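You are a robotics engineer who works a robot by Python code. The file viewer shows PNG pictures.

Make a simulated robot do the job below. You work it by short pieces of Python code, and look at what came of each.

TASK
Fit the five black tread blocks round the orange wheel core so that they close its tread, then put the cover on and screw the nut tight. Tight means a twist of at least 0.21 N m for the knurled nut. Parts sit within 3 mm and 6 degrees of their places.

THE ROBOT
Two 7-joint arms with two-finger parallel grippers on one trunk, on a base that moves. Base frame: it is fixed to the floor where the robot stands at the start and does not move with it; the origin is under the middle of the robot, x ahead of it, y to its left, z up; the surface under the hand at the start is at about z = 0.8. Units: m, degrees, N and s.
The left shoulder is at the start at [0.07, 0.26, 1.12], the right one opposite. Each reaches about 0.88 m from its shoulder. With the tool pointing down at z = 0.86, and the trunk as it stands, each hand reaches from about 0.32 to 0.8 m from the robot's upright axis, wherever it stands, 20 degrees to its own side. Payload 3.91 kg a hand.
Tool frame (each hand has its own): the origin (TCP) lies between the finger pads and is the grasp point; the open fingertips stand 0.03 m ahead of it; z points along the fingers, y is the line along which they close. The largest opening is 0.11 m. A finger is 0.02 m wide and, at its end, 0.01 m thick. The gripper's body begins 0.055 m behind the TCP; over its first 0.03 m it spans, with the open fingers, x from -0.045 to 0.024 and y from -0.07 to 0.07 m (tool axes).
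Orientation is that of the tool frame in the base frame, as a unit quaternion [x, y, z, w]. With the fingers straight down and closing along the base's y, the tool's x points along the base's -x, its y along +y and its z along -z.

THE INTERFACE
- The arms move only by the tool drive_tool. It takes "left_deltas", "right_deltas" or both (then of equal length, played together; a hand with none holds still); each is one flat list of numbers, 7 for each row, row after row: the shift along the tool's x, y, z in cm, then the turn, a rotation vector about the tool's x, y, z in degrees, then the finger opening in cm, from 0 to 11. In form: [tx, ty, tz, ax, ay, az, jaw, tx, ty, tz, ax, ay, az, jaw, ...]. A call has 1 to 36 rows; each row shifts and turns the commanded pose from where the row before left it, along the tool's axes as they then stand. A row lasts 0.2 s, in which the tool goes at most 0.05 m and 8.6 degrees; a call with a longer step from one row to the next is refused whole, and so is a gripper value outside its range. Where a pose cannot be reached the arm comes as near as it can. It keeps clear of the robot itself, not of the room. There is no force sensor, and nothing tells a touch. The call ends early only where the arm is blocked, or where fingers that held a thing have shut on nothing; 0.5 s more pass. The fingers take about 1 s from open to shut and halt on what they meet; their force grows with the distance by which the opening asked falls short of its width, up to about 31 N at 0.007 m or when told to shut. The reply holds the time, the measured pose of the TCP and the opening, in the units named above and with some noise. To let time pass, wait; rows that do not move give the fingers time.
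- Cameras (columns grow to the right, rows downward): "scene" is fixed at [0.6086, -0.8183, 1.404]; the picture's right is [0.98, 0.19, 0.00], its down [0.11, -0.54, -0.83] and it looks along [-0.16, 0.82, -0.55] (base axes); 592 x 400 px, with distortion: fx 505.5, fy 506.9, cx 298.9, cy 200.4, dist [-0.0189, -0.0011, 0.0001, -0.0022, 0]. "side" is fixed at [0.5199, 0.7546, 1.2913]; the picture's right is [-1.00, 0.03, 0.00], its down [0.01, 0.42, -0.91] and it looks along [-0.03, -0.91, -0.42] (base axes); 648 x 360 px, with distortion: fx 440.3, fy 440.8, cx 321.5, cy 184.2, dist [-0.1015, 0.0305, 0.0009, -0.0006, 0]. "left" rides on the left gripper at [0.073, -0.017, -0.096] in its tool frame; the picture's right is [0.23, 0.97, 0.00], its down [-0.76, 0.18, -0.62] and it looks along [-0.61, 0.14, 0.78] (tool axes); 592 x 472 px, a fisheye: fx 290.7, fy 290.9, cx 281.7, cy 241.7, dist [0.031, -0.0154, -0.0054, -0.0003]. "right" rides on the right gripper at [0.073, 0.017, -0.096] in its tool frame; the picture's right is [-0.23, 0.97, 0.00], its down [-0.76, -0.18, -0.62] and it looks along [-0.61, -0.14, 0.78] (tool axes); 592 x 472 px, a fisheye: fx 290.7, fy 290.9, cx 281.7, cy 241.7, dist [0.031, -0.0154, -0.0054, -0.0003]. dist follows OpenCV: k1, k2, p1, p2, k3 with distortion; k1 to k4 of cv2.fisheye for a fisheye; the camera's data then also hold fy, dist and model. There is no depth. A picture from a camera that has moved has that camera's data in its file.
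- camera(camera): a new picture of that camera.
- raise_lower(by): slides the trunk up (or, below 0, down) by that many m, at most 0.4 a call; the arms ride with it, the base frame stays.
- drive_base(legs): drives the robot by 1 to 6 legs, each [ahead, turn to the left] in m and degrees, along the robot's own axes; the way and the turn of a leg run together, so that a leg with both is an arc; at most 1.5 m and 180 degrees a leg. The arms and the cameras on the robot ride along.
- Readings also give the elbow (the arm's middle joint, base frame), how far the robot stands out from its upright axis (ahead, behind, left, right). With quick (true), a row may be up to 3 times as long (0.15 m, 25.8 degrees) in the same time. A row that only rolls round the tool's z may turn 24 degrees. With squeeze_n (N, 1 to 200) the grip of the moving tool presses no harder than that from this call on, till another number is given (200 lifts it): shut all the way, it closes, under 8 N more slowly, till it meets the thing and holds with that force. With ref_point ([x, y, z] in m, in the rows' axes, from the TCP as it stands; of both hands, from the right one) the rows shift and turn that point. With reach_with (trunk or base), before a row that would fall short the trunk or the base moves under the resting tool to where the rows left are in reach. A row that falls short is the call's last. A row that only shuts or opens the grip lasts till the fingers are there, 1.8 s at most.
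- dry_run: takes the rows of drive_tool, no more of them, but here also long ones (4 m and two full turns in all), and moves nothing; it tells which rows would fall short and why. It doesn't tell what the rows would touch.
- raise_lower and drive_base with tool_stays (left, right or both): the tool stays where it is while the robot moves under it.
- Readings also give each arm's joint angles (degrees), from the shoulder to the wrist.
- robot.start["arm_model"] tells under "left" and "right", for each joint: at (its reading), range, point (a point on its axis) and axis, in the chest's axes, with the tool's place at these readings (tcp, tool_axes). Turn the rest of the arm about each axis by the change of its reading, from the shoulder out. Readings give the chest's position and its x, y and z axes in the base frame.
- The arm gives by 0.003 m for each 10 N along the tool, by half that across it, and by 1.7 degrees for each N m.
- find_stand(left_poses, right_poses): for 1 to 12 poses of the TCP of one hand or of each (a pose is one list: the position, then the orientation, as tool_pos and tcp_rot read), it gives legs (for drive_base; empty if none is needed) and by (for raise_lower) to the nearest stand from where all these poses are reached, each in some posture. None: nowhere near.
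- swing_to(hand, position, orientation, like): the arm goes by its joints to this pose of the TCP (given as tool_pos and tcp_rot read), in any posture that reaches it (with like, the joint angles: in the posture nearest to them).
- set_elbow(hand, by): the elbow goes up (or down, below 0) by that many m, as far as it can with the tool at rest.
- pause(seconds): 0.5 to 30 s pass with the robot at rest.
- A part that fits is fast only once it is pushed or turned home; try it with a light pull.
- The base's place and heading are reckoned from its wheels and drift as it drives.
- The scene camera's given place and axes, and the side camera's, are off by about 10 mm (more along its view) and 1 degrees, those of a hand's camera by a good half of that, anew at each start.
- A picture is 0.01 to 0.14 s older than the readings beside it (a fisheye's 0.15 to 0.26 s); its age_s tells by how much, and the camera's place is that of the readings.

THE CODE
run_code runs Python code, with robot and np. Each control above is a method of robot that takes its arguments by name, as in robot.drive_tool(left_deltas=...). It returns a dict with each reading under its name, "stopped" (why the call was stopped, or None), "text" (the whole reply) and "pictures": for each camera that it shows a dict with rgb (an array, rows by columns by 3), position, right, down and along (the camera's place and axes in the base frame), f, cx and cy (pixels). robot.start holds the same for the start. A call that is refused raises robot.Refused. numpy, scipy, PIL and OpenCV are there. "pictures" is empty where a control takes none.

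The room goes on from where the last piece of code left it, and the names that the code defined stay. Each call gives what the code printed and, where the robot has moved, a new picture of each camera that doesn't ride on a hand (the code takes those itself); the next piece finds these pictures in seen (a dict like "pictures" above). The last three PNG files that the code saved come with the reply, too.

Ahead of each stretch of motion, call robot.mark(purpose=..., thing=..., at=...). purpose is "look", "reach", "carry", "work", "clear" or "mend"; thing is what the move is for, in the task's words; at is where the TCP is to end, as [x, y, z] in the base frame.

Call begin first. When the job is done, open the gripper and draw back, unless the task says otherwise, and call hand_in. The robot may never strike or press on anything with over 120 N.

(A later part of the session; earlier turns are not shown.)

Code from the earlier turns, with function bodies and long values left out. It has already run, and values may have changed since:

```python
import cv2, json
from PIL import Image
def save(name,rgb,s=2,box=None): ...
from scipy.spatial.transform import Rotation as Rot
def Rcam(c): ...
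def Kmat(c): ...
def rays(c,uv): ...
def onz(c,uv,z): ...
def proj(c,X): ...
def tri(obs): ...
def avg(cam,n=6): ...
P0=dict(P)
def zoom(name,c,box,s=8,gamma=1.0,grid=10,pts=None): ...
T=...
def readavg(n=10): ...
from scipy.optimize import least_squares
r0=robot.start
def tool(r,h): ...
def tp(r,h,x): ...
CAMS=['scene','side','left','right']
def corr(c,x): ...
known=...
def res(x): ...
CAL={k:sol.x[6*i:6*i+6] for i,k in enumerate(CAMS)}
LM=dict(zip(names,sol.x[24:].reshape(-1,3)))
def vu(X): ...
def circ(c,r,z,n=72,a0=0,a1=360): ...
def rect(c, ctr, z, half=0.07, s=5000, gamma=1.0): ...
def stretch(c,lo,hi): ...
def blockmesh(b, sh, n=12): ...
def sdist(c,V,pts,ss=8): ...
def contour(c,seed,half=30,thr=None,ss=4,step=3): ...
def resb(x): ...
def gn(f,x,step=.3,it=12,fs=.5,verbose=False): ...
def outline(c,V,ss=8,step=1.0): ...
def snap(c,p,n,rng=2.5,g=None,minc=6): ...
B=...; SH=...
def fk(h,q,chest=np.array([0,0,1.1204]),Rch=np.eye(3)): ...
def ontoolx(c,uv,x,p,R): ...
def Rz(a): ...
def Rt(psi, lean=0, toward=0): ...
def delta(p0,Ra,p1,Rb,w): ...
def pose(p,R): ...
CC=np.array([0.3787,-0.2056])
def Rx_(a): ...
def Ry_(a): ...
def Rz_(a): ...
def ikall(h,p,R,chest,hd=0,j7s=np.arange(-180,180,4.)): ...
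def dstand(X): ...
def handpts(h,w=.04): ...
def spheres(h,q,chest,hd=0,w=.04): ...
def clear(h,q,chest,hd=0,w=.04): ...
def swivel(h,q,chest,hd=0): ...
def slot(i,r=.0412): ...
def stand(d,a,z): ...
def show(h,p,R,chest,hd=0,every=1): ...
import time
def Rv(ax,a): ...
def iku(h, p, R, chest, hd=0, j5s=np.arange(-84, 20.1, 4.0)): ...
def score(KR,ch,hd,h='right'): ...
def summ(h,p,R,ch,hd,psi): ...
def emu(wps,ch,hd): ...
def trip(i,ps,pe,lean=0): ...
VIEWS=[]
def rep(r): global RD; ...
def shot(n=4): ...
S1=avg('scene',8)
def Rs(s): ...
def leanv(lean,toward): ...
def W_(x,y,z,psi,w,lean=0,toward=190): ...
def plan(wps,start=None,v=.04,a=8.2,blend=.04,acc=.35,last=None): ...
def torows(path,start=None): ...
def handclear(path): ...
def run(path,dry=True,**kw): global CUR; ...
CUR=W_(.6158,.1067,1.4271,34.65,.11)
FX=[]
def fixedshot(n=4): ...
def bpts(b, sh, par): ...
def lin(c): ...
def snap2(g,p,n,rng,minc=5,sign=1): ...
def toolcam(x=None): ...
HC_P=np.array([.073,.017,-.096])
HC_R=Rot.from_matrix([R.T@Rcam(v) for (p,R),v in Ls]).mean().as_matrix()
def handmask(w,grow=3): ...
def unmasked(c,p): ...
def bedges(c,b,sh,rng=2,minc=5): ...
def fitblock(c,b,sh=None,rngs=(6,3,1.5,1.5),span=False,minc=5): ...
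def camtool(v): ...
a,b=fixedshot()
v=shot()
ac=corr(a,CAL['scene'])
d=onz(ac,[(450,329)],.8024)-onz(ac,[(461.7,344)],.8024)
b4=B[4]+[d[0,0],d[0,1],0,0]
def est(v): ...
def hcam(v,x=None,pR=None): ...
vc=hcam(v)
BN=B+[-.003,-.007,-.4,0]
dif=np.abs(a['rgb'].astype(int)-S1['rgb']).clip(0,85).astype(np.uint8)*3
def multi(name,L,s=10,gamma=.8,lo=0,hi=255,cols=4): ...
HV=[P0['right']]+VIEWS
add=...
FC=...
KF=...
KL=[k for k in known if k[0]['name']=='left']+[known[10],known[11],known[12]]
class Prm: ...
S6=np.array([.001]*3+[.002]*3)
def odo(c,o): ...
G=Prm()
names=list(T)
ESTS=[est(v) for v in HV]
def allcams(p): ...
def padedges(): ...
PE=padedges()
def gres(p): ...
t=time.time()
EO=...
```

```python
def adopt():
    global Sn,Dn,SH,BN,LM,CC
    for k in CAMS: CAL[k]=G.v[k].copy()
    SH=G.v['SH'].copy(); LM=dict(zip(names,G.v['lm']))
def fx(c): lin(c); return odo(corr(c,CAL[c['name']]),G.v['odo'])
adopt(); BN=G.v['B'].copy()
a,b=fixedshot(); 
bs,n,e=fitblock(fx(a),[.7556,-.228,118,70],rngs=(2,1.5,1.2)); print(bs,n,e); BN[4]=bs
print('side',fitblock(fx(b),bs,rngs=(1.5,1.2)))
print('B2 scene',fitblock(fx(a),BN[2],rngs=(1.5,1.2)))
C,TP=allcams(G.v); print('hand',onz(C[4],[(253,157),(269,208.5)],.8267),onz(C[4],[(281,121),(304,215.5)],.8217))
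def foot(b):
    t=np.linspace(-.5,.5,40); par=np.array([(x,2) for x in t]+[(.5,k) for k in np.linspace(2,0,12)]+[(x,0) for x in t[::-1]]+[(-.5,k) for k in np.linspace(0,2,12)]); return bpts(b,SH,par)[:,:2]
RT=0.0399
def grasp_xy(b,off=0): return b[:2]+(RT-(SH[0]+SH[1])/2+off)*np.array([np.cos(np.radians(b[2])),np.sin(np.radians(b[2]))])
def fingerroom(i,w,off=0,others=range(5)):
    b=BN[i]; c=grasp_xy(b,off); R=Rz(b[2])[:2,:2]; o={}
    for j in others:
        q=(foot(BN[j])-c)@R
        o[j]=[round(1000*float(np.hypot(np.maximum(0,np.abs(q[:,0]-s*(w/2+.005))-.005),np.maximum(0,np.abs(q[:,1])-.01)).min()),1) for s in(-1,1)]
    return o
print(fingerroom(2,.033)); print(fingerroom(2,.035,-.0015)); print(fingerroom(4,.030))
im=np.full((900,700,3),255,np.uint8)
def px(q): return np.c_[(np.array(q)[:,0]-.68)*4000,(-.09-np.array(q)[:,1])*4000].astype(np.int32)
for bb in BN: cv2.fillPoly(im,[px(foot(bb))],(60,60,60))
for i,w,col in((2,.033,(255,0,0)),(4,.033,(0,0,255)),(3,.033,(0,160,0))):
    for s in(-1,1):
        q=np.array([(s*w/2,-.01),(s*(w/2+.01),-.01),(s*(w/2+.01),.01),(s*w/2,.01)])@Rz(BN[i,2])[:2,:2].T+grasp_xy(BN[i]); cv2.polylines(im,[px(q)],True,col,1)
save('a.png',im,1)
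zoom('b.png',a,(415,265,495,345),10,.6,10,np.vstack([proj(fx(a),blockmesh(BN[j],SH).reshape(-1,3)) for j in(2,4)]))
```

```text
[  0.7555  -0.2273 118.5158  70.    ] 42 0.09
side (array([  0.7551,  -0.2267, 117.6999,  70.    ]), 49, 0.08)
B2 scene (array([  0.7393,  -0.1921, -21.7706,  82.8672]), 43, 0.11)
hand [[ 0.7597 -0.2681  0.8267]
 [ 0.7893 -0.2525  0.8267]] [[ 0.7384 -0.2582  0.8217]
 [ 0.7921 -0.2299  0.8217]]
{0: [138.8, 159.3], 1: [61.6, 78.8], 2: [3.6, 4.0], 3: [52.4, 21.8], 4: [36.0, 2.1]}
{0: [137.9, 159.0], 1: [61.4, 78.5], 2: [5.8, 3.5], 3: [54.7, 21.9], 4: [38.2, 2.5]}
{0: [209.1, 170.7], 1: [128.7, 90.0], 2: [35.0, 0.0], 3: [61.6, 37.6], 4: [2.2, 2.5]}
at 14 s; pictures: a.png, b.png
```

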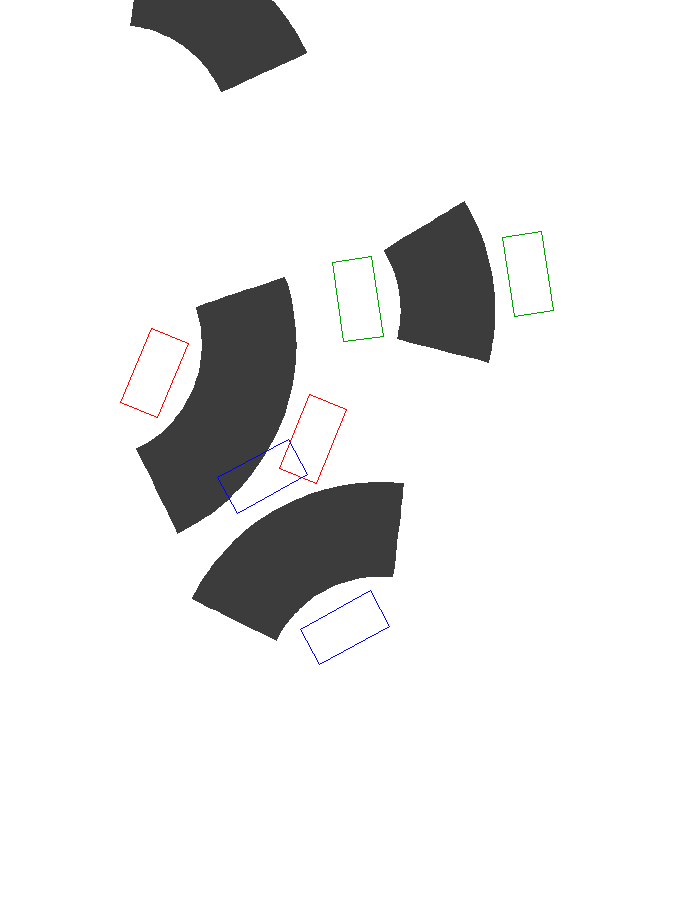

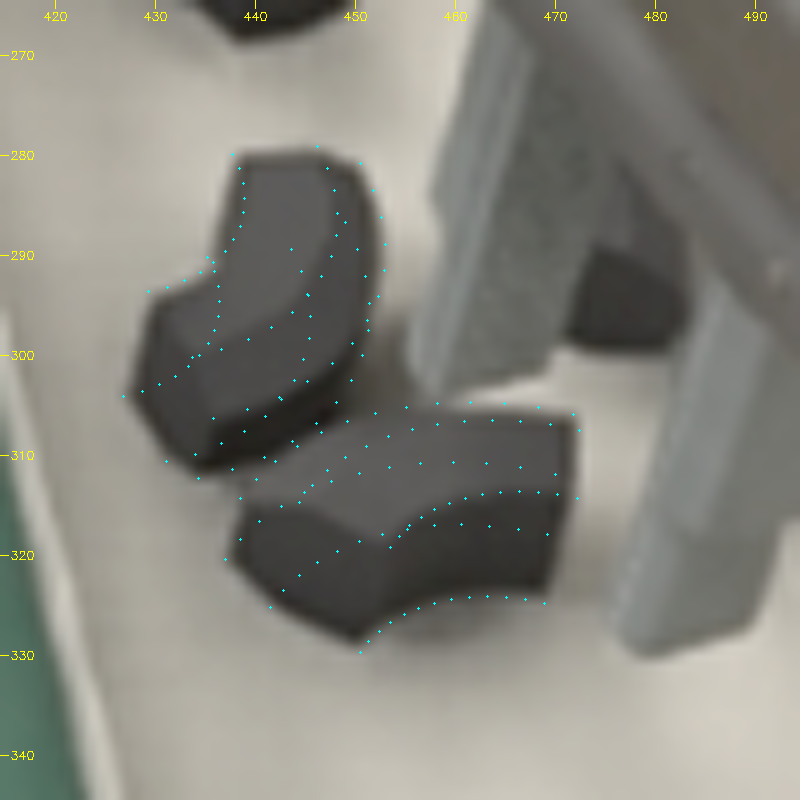

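```python
def e2(a): a=np.radians(a); return np.array([np.cos(a),np.sin(a)])
def arcc(b): return b[:2]-(SH[0]+SH[1])/2*e2(b[2])
def mark(purpose,thing,at): robot.mark(purpose=purpose,thing=thing,at=[float(x) for x in at])
g=arcc(BN[2])+RT*e2(BN[2,2]+5)
mark('reach','black tread block',[*g,.8467])
r=run(plan([W_(*g,.868,BN[2,2]+5+90,.035)]))
v=shot(); save('a.png',v['rgb'],2); a,b=fixedshot(); print(camtool(v)[0],est(v)[0])
vc=hcam(v)
for i in(1,2,3,4):
    bb,n,e=fitblock(vc,BN[i],rngs=(5,3,2,1.5)); print(i,bb,bb-BN[i],n,e)
```

```text
rows 8 hand clear [0.0862 0.0366]
t 16.4 stopped None p [ 0.7401 -0.1877  0.8676] psi 72.2 z [-0.0004 -0.0028 -1.    ] w 0.036 
  q [  66.9   63.3 -124.4   74.   -34.2    2.9   68.1] sw 33 clear 0.087 0.049 chest [0.0919 0.0879 1.4177] base [0.0921, 0.0883, 34.6]
  err mm [ 0.5075  0.5407 -0.4   ] deg [-0.1602  0.0249 -0.1729]
[ 0.7381 -0.1874  0.8678] [ 0.7393 -0.1879  0.8679]
1 [ 0.7331 -0.0923 53.6515 58.095 ] [0. 0. 0. 0.] 0 0.0
2 [  0.7375  -0.1912 -21.5695  82.8672] [-0.0016  0.0006  1.0765  0.    ] 41 0.36
3 [ 0.7899 -0.1608  8.3679 45.5543] [-0.0017  0.0008 -0.1074  0.    ] 18 0.1
4 [  0.7543  -0.2263 118.8148  70.    ] [-0.0013  0.001   0.299   0.    ] 49 0.37
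at 16 s; pictures: scene, side, a.png
```

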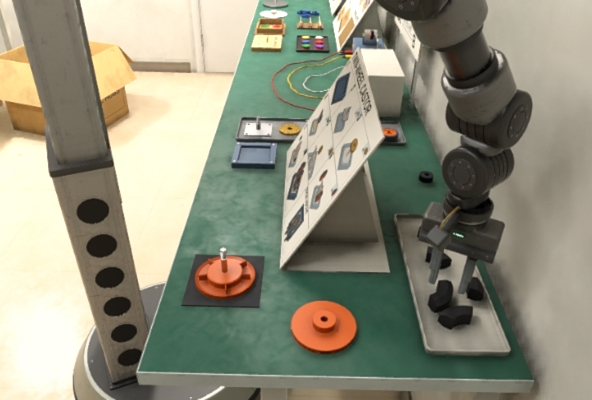

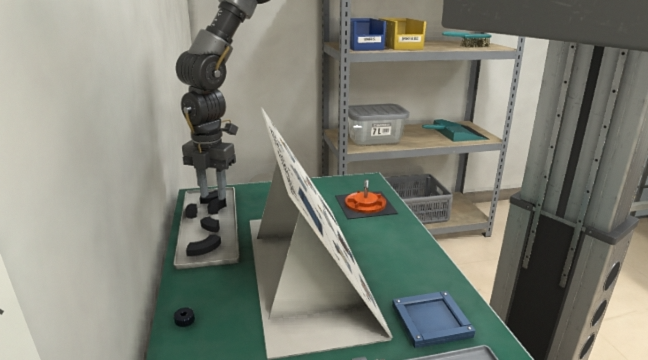

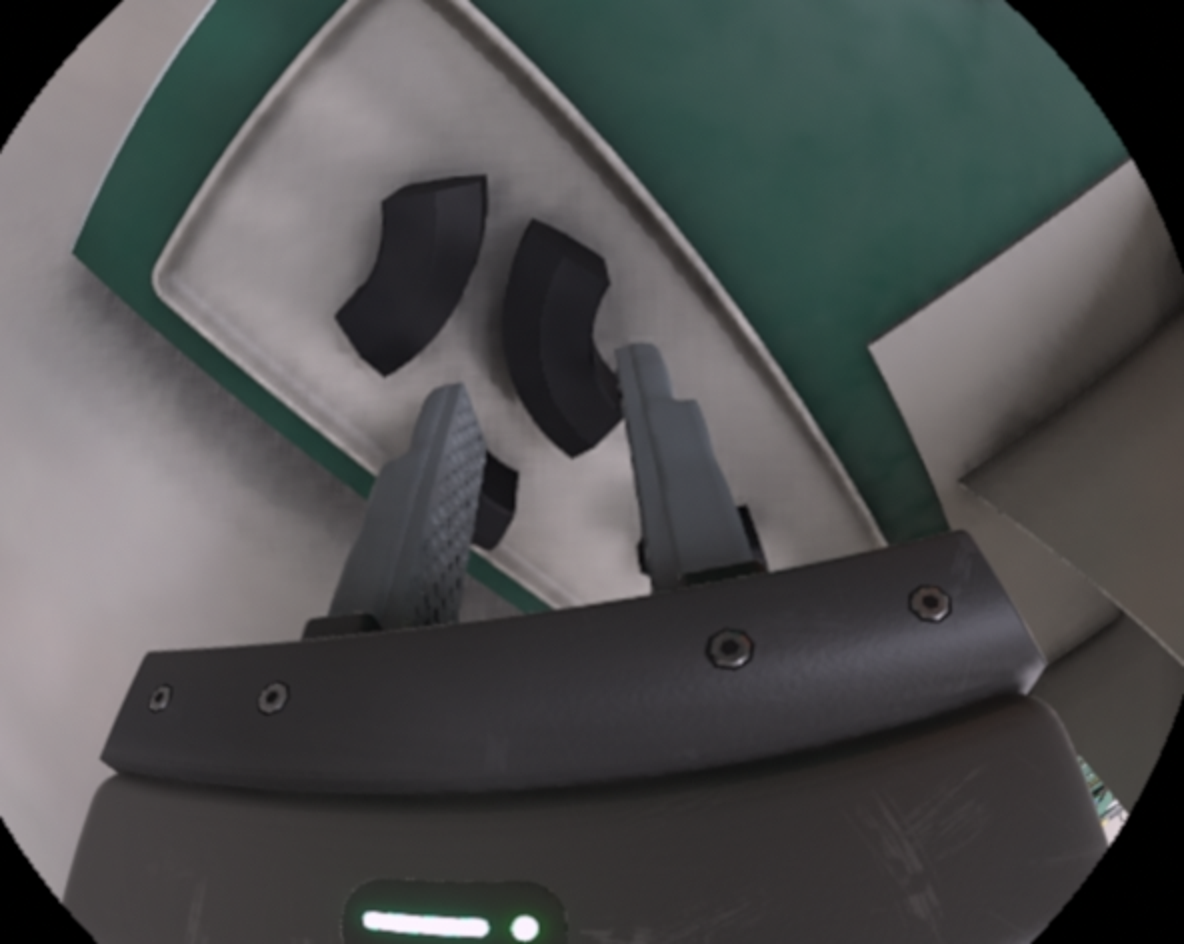

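```python
def fitpose(v,js,lms=(),prior=(.002,.004)):
    p0,R=est(v); x=np.zeros(6); f=lambda x:(p0+x[:3]*.001,Rot.from_rotvec(x[3:]*.002).as_matrix()@R)
    for rng in(5,2.5,1.5):
        c=hcam(v,None,f(x)); E=[(j,*bedges(c,BN[j],SH,rng)) for j in js]
        def rr(x):
            c=hcam(v,None,f(x)); return np.concatenate([(((proj(c,bpts(BN[j],SH,par))-q)*n).sum(1)+G.v['bias'][2])/.5 for j,par,q,n in E if len(par)]+[(proj(c,LM[k])[0]-uv)/.7 for k,uv in lms]+[x[:3]*.001/prior[0],x[3:]*.002/prior[1]])
        s=least_squares(rr,x,loss='soft_l1'); x=s.x
    print('pose shift mm',x[:3],'deg',np.degrees(x[3:]*.002),'res',np.median(np.abs(s.fun))*.5,'minus cmd',(f(x)[0]-v['rd']['cmd'][:3])*1000); return f(x)
p,R=fitpose(v,(2,3,4),[('table +-',(36.3,126.5)),('sbase',(434,173))])
p,R=fitpose(v,(2,3,4))
c=hcam(v,None,(p,R))
zoom('a.png',c,(150,70,360,290),6,.6,10,np.vstack([proj(c,blockmesh(BN[j],SH).reshape(-1,3)) for j in(2,3,4)]+[proj(toolcam(),[(x,y,.03) for x in(-.0096,.0096) for y in(-.0183,.0183)])]))
tips=[p+R@(x,y,.03) for x in(-.0096,.0096) for y in(-.026,-.018,.018,.026)]
zoom('b.png',a,(415,240,495,335),10,.7,10,proj(fx(a),tips))
```

```text
pose shift mm [ 1.5329 -0.6064  0.4254] deg [-0.1118  0.0327 -0.5024] res 0.18354467146667353 minus cmd [ 1.2764 -0.255   0.2803]
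pose shift mm [ 1.5909 -0.6758  0.4158] deg [-0.0263  0.0942 -0.4716] res 0.19657265511472152 minus cmd [ 1.3344 -0.3244  0.2707]
at 16 s; pictures: a.png, b.png
```

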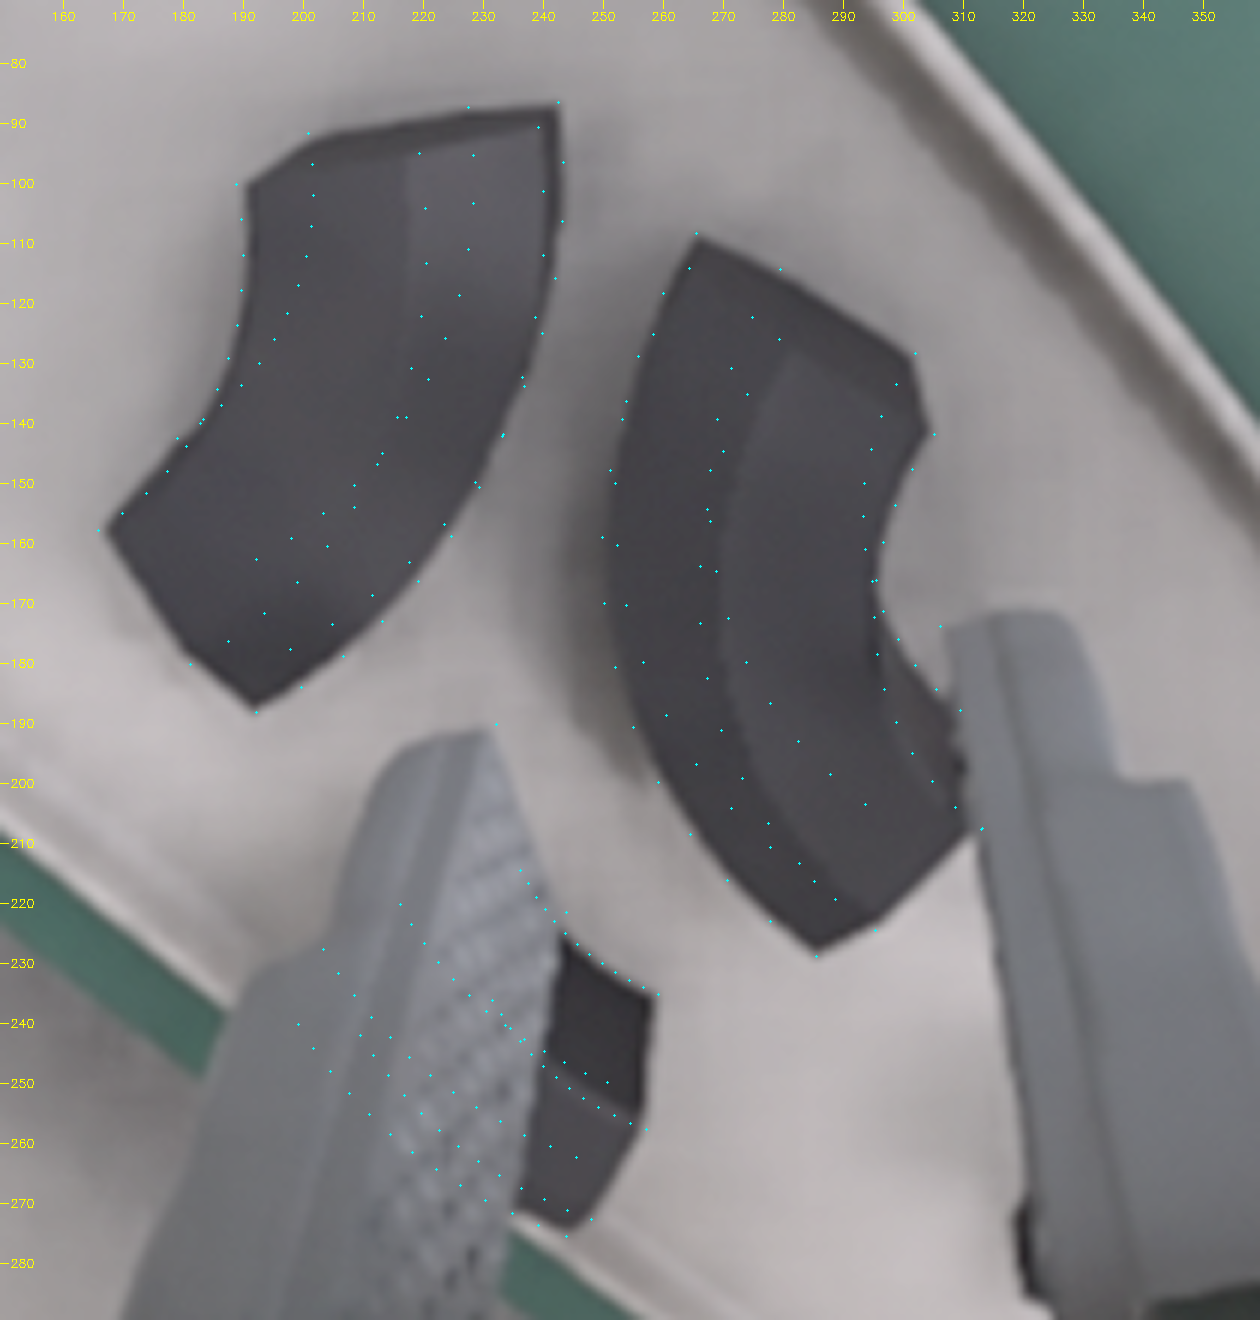

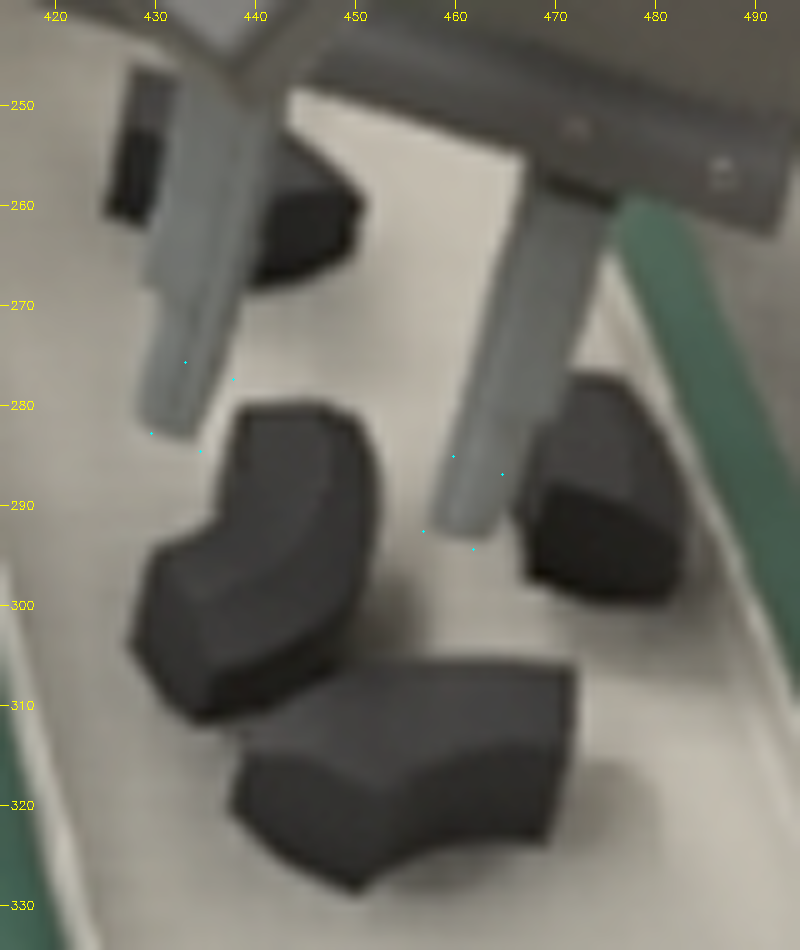

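```python
def hold(path,n=1,w=None):
    e=np.array(path[-1]); 
    if w is not None: e[6]=w
    return np.vstack([path]+[e]*n)
pa=plan([W_(g[0]-.0008,g[1]+.0002,.8462,CUR[3],.035)],v=.02)
r=run(hold(pa,1,0.0))
v=shot(); a,b=fixedshot(); print(camtool(v)[0],est(v)[0])
vc=hcam(v); print(fitblock(vc,BN[2],rngs=(5,3,2,1.5)))
p,R=fitpose(v,(3,4))
zoom('a.png',vc,(150,70,360,290),6,.6,10); zoom('b.png',a,(415,250,495,335),10,.6,10)
```

```text
rows 4 hand clear [0.0864 0.051 ]
t 18.1 stopped None p [ 0.7391 -0.1861  0.8475] psi 72.2 z [-0.0028  0.0004 -1.    ] w 0.0241 
  q [  63.    60.7 -123.8   69.8  -31.6    4.4   68.3] sw 31 clear 0.084 0.050 chest [0.0919 0.088  1.4177] base [0.0921, 0.0883, 34.6]
  err mm [0.3075 1.9407 1.3   ] deg [ 0.0249  0.1602 -0.1729]
[ 0.7388 -0.186   0.8456] [ 0.7389 -0.187   0.8464]
(array([  0.7389,  -0.1911, -22.9634,  82.8672]), 27, 0.16)
pose shift mm [ 0.333  -0.6808 -0.0755] deg [-0.1237  0.099   0.2328] res 0.20312859225244323 minus cmd [0.4058 0.3185 0.1114]
at 18 s; pictures: scene, side, a.png, b.png
```

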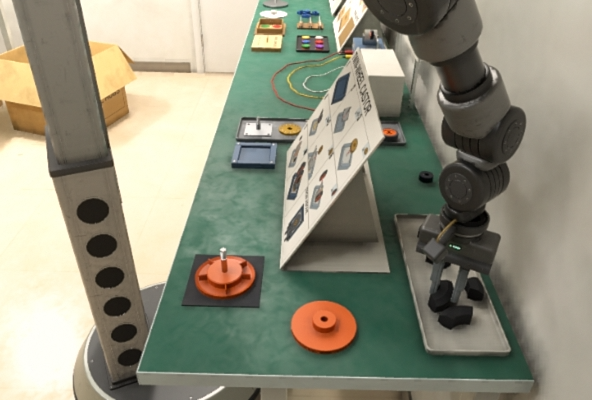

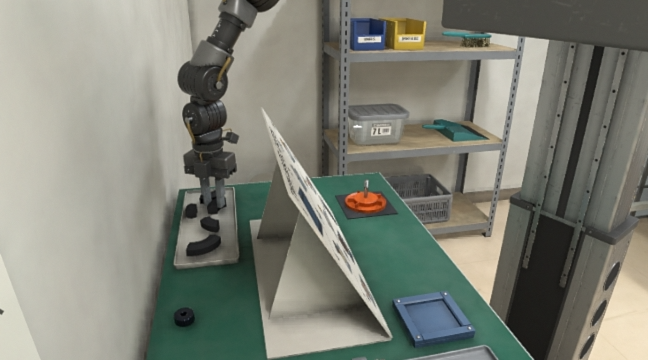

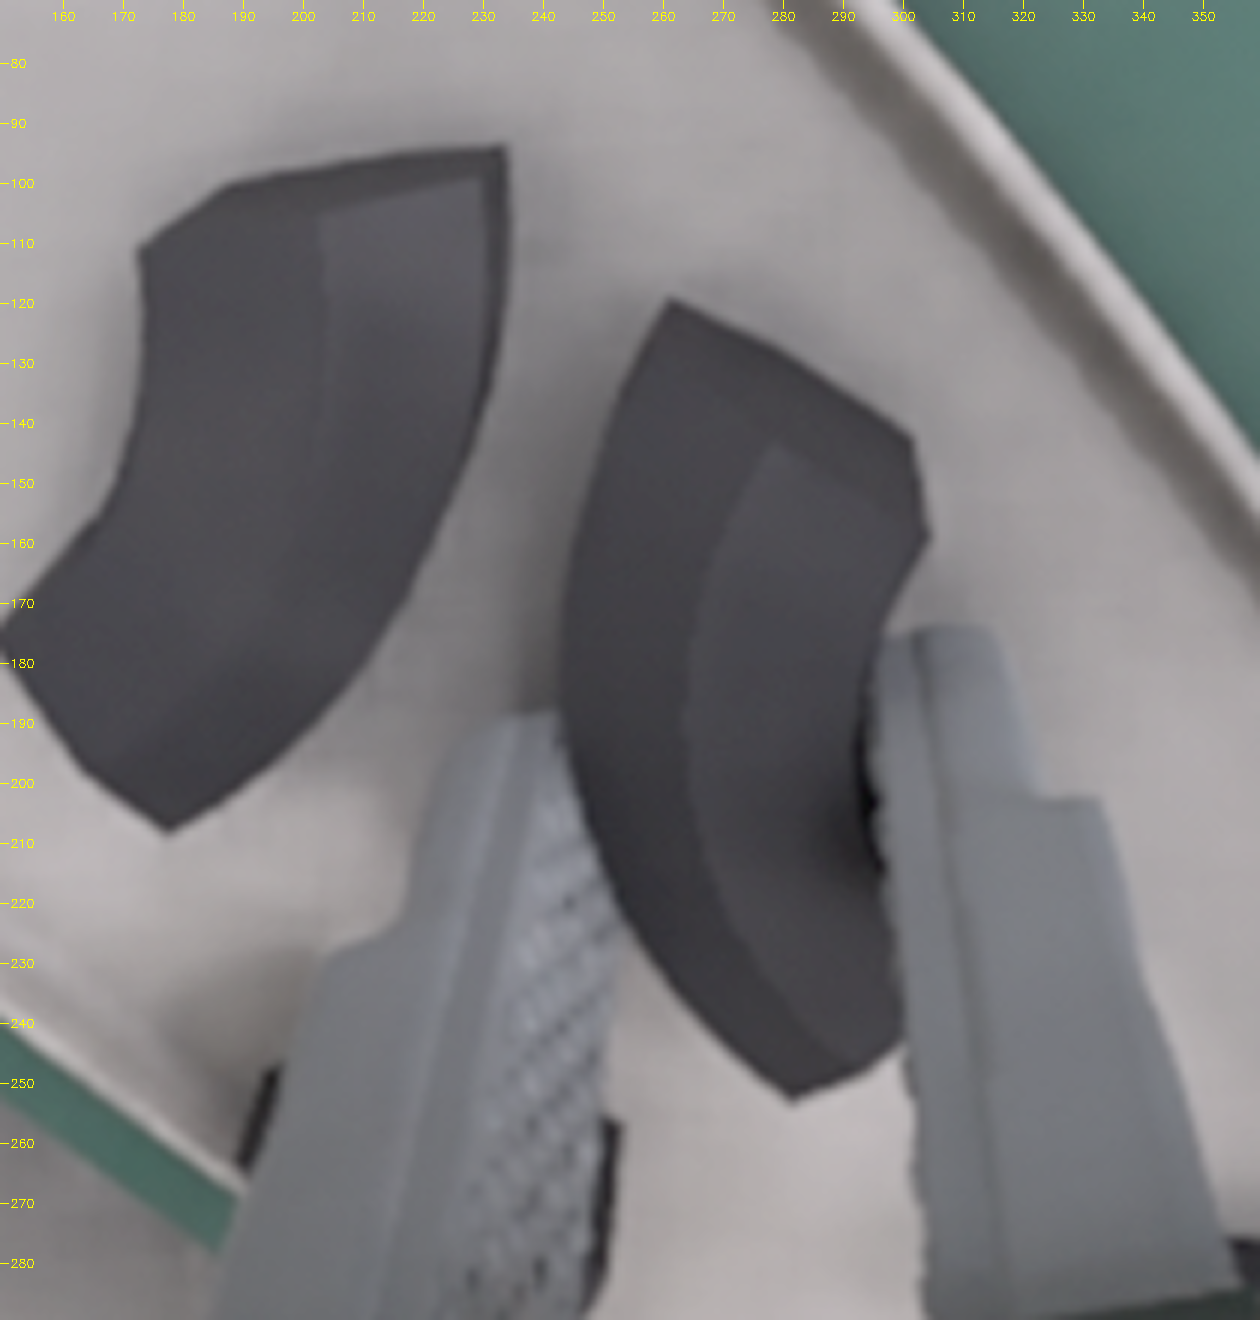

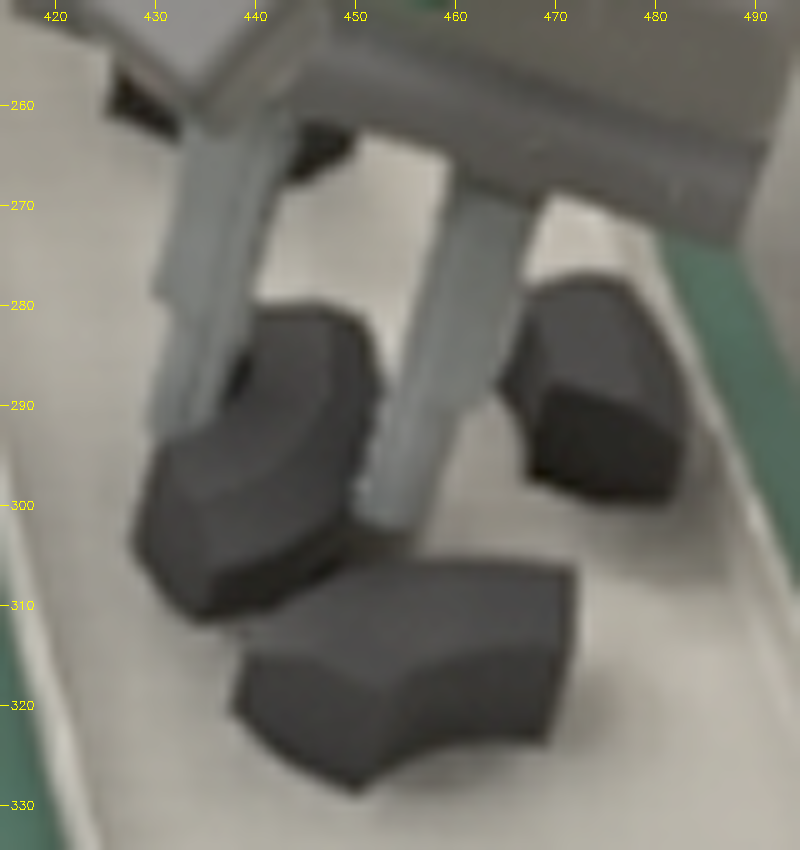

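```python
CC=np.array([.3761,-.2090]); MID=np.array([99,176.2,-112,27.5,-33])-.35
GRIPV=v
ps=MID[2]+5+90; t=CC+.0403*e2(MID[2]+5)
mark('carry','black tread block',[*t,.8515])
pa=plan([W_(*CUR[:2],.892,CUR[3]-2,0),W_(.63,-.27,.892,45,0),W_(.42,-.285,.888,ps+8,0),W_(*t,.872,ps,0)],blend=.05)
print(pa[:6])
r=run(hold(pa,1))
v=shot(); a,b=fixedshot(); print(camtool(v)[0],est(v)[0])
save('a.png',v['rgb'],2); zoom('b.png',a,(175,215,275,315),10,.7,10)
```

```text
[[ 0.7388 -0.188   0.8593 71.7802  0.      0.      0.    ]
 [ 0.733  -0.1924  0.8832 69.38    0.      0.      0.    ]
 [ 0.7042 -0.2141  0.8919 62.3008  0.      0.      0.    ]
 [ 0.6742 -0.2367  0.892  55.3083  0.      0.      0.    ]
 [ 0.643  -0.2566  0.8919 47.8872  0.      0.      0.    ]
 [ 0.6119 -0.2683  0.8916 40.1915  0.      0.      0.    ]]
rows 16 hand clear [0.0669 0.0517]
t 21.5 stopped None p [ 0.3644 -0.245   0.8715] psi 342.5 z [ 0.0017 -0.0023 -1.    ] w 0.0241 
  q [  18.4   75.2 -122.6  121.2   18.6  -44.2  137.1] sw -20 clear 0.109 0.300 chest [0.0917 0.088  1.4181] base [0.0921, 0.0883, 34.6]
  err mm [ 0.3178  2.4664 -0.5   ] deg [-0.1306 -0.096  -0.1423]
[ 0.3633 -0.2449  0.8712] [ 0.364  -0.2462  0.8717]
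at 22 s; pictures: scene, side, a.png, b.png
```

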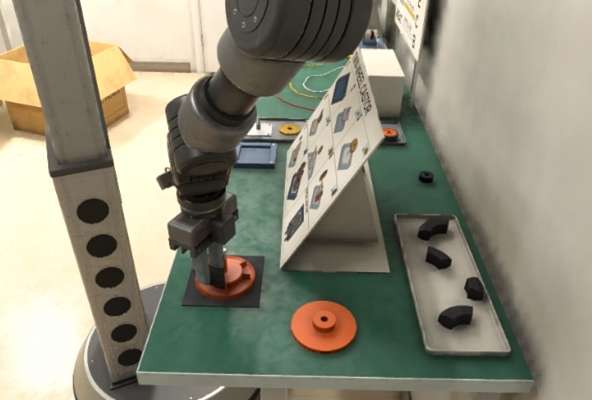

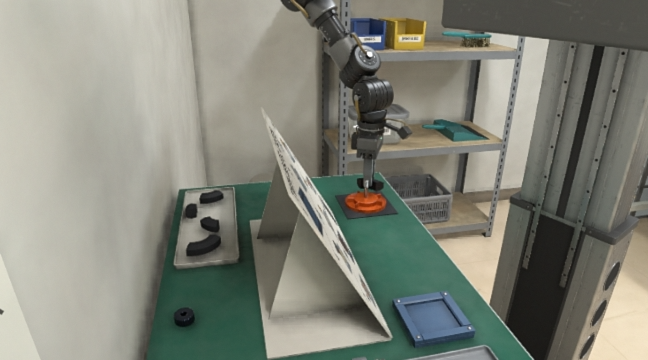

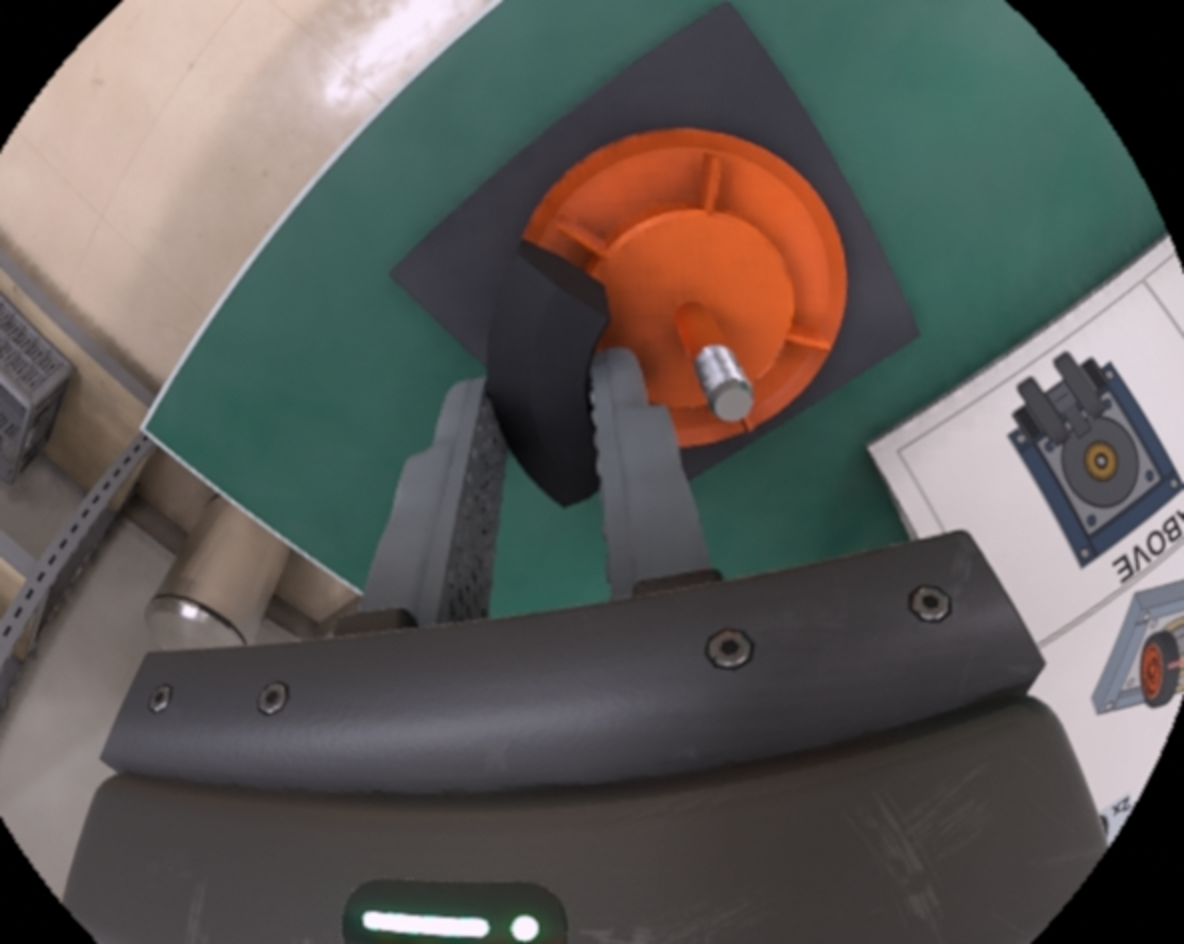

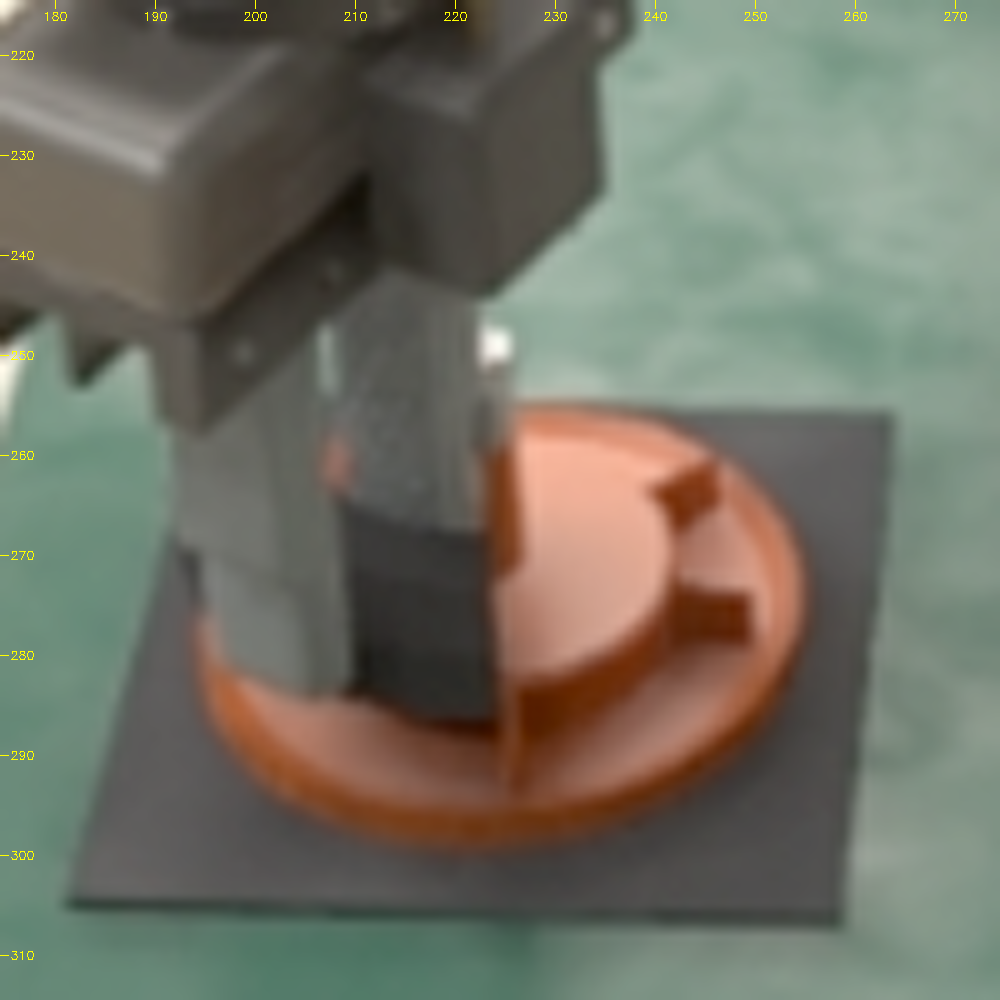

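```python
vc=hcam(v)
pts=np.vstack([proj(vc,circ(CC,.0295,.8205)),proj(vc,circ(CC,.051,.8105)),proj(vc,circ(CC,.005,.8654,16)),proj(vc,[LM[k] for k in('mat --','mat -+','mat ++')])])
zoom('a.png',vc,(250,55,435,235),7,.9,10,pts)
gch=dict(v); gch['rgb']=np.repeat(v['rgb'][...,:1],3,2)
zoom('b.png',stretch(gch,110,230),(250,55,435,235),7,1,10)
multi('c.png',[(v,(180,120,210,150),None),(v,(350,0,380,30),None),(v,(445,150,475,180),None),(v,(58,198,88,228),None),(v,(420,208,450,238),None)],12,.8,0,200,3)
```

```text
at 22 s; pictures: a.png, b.png, c.png
```

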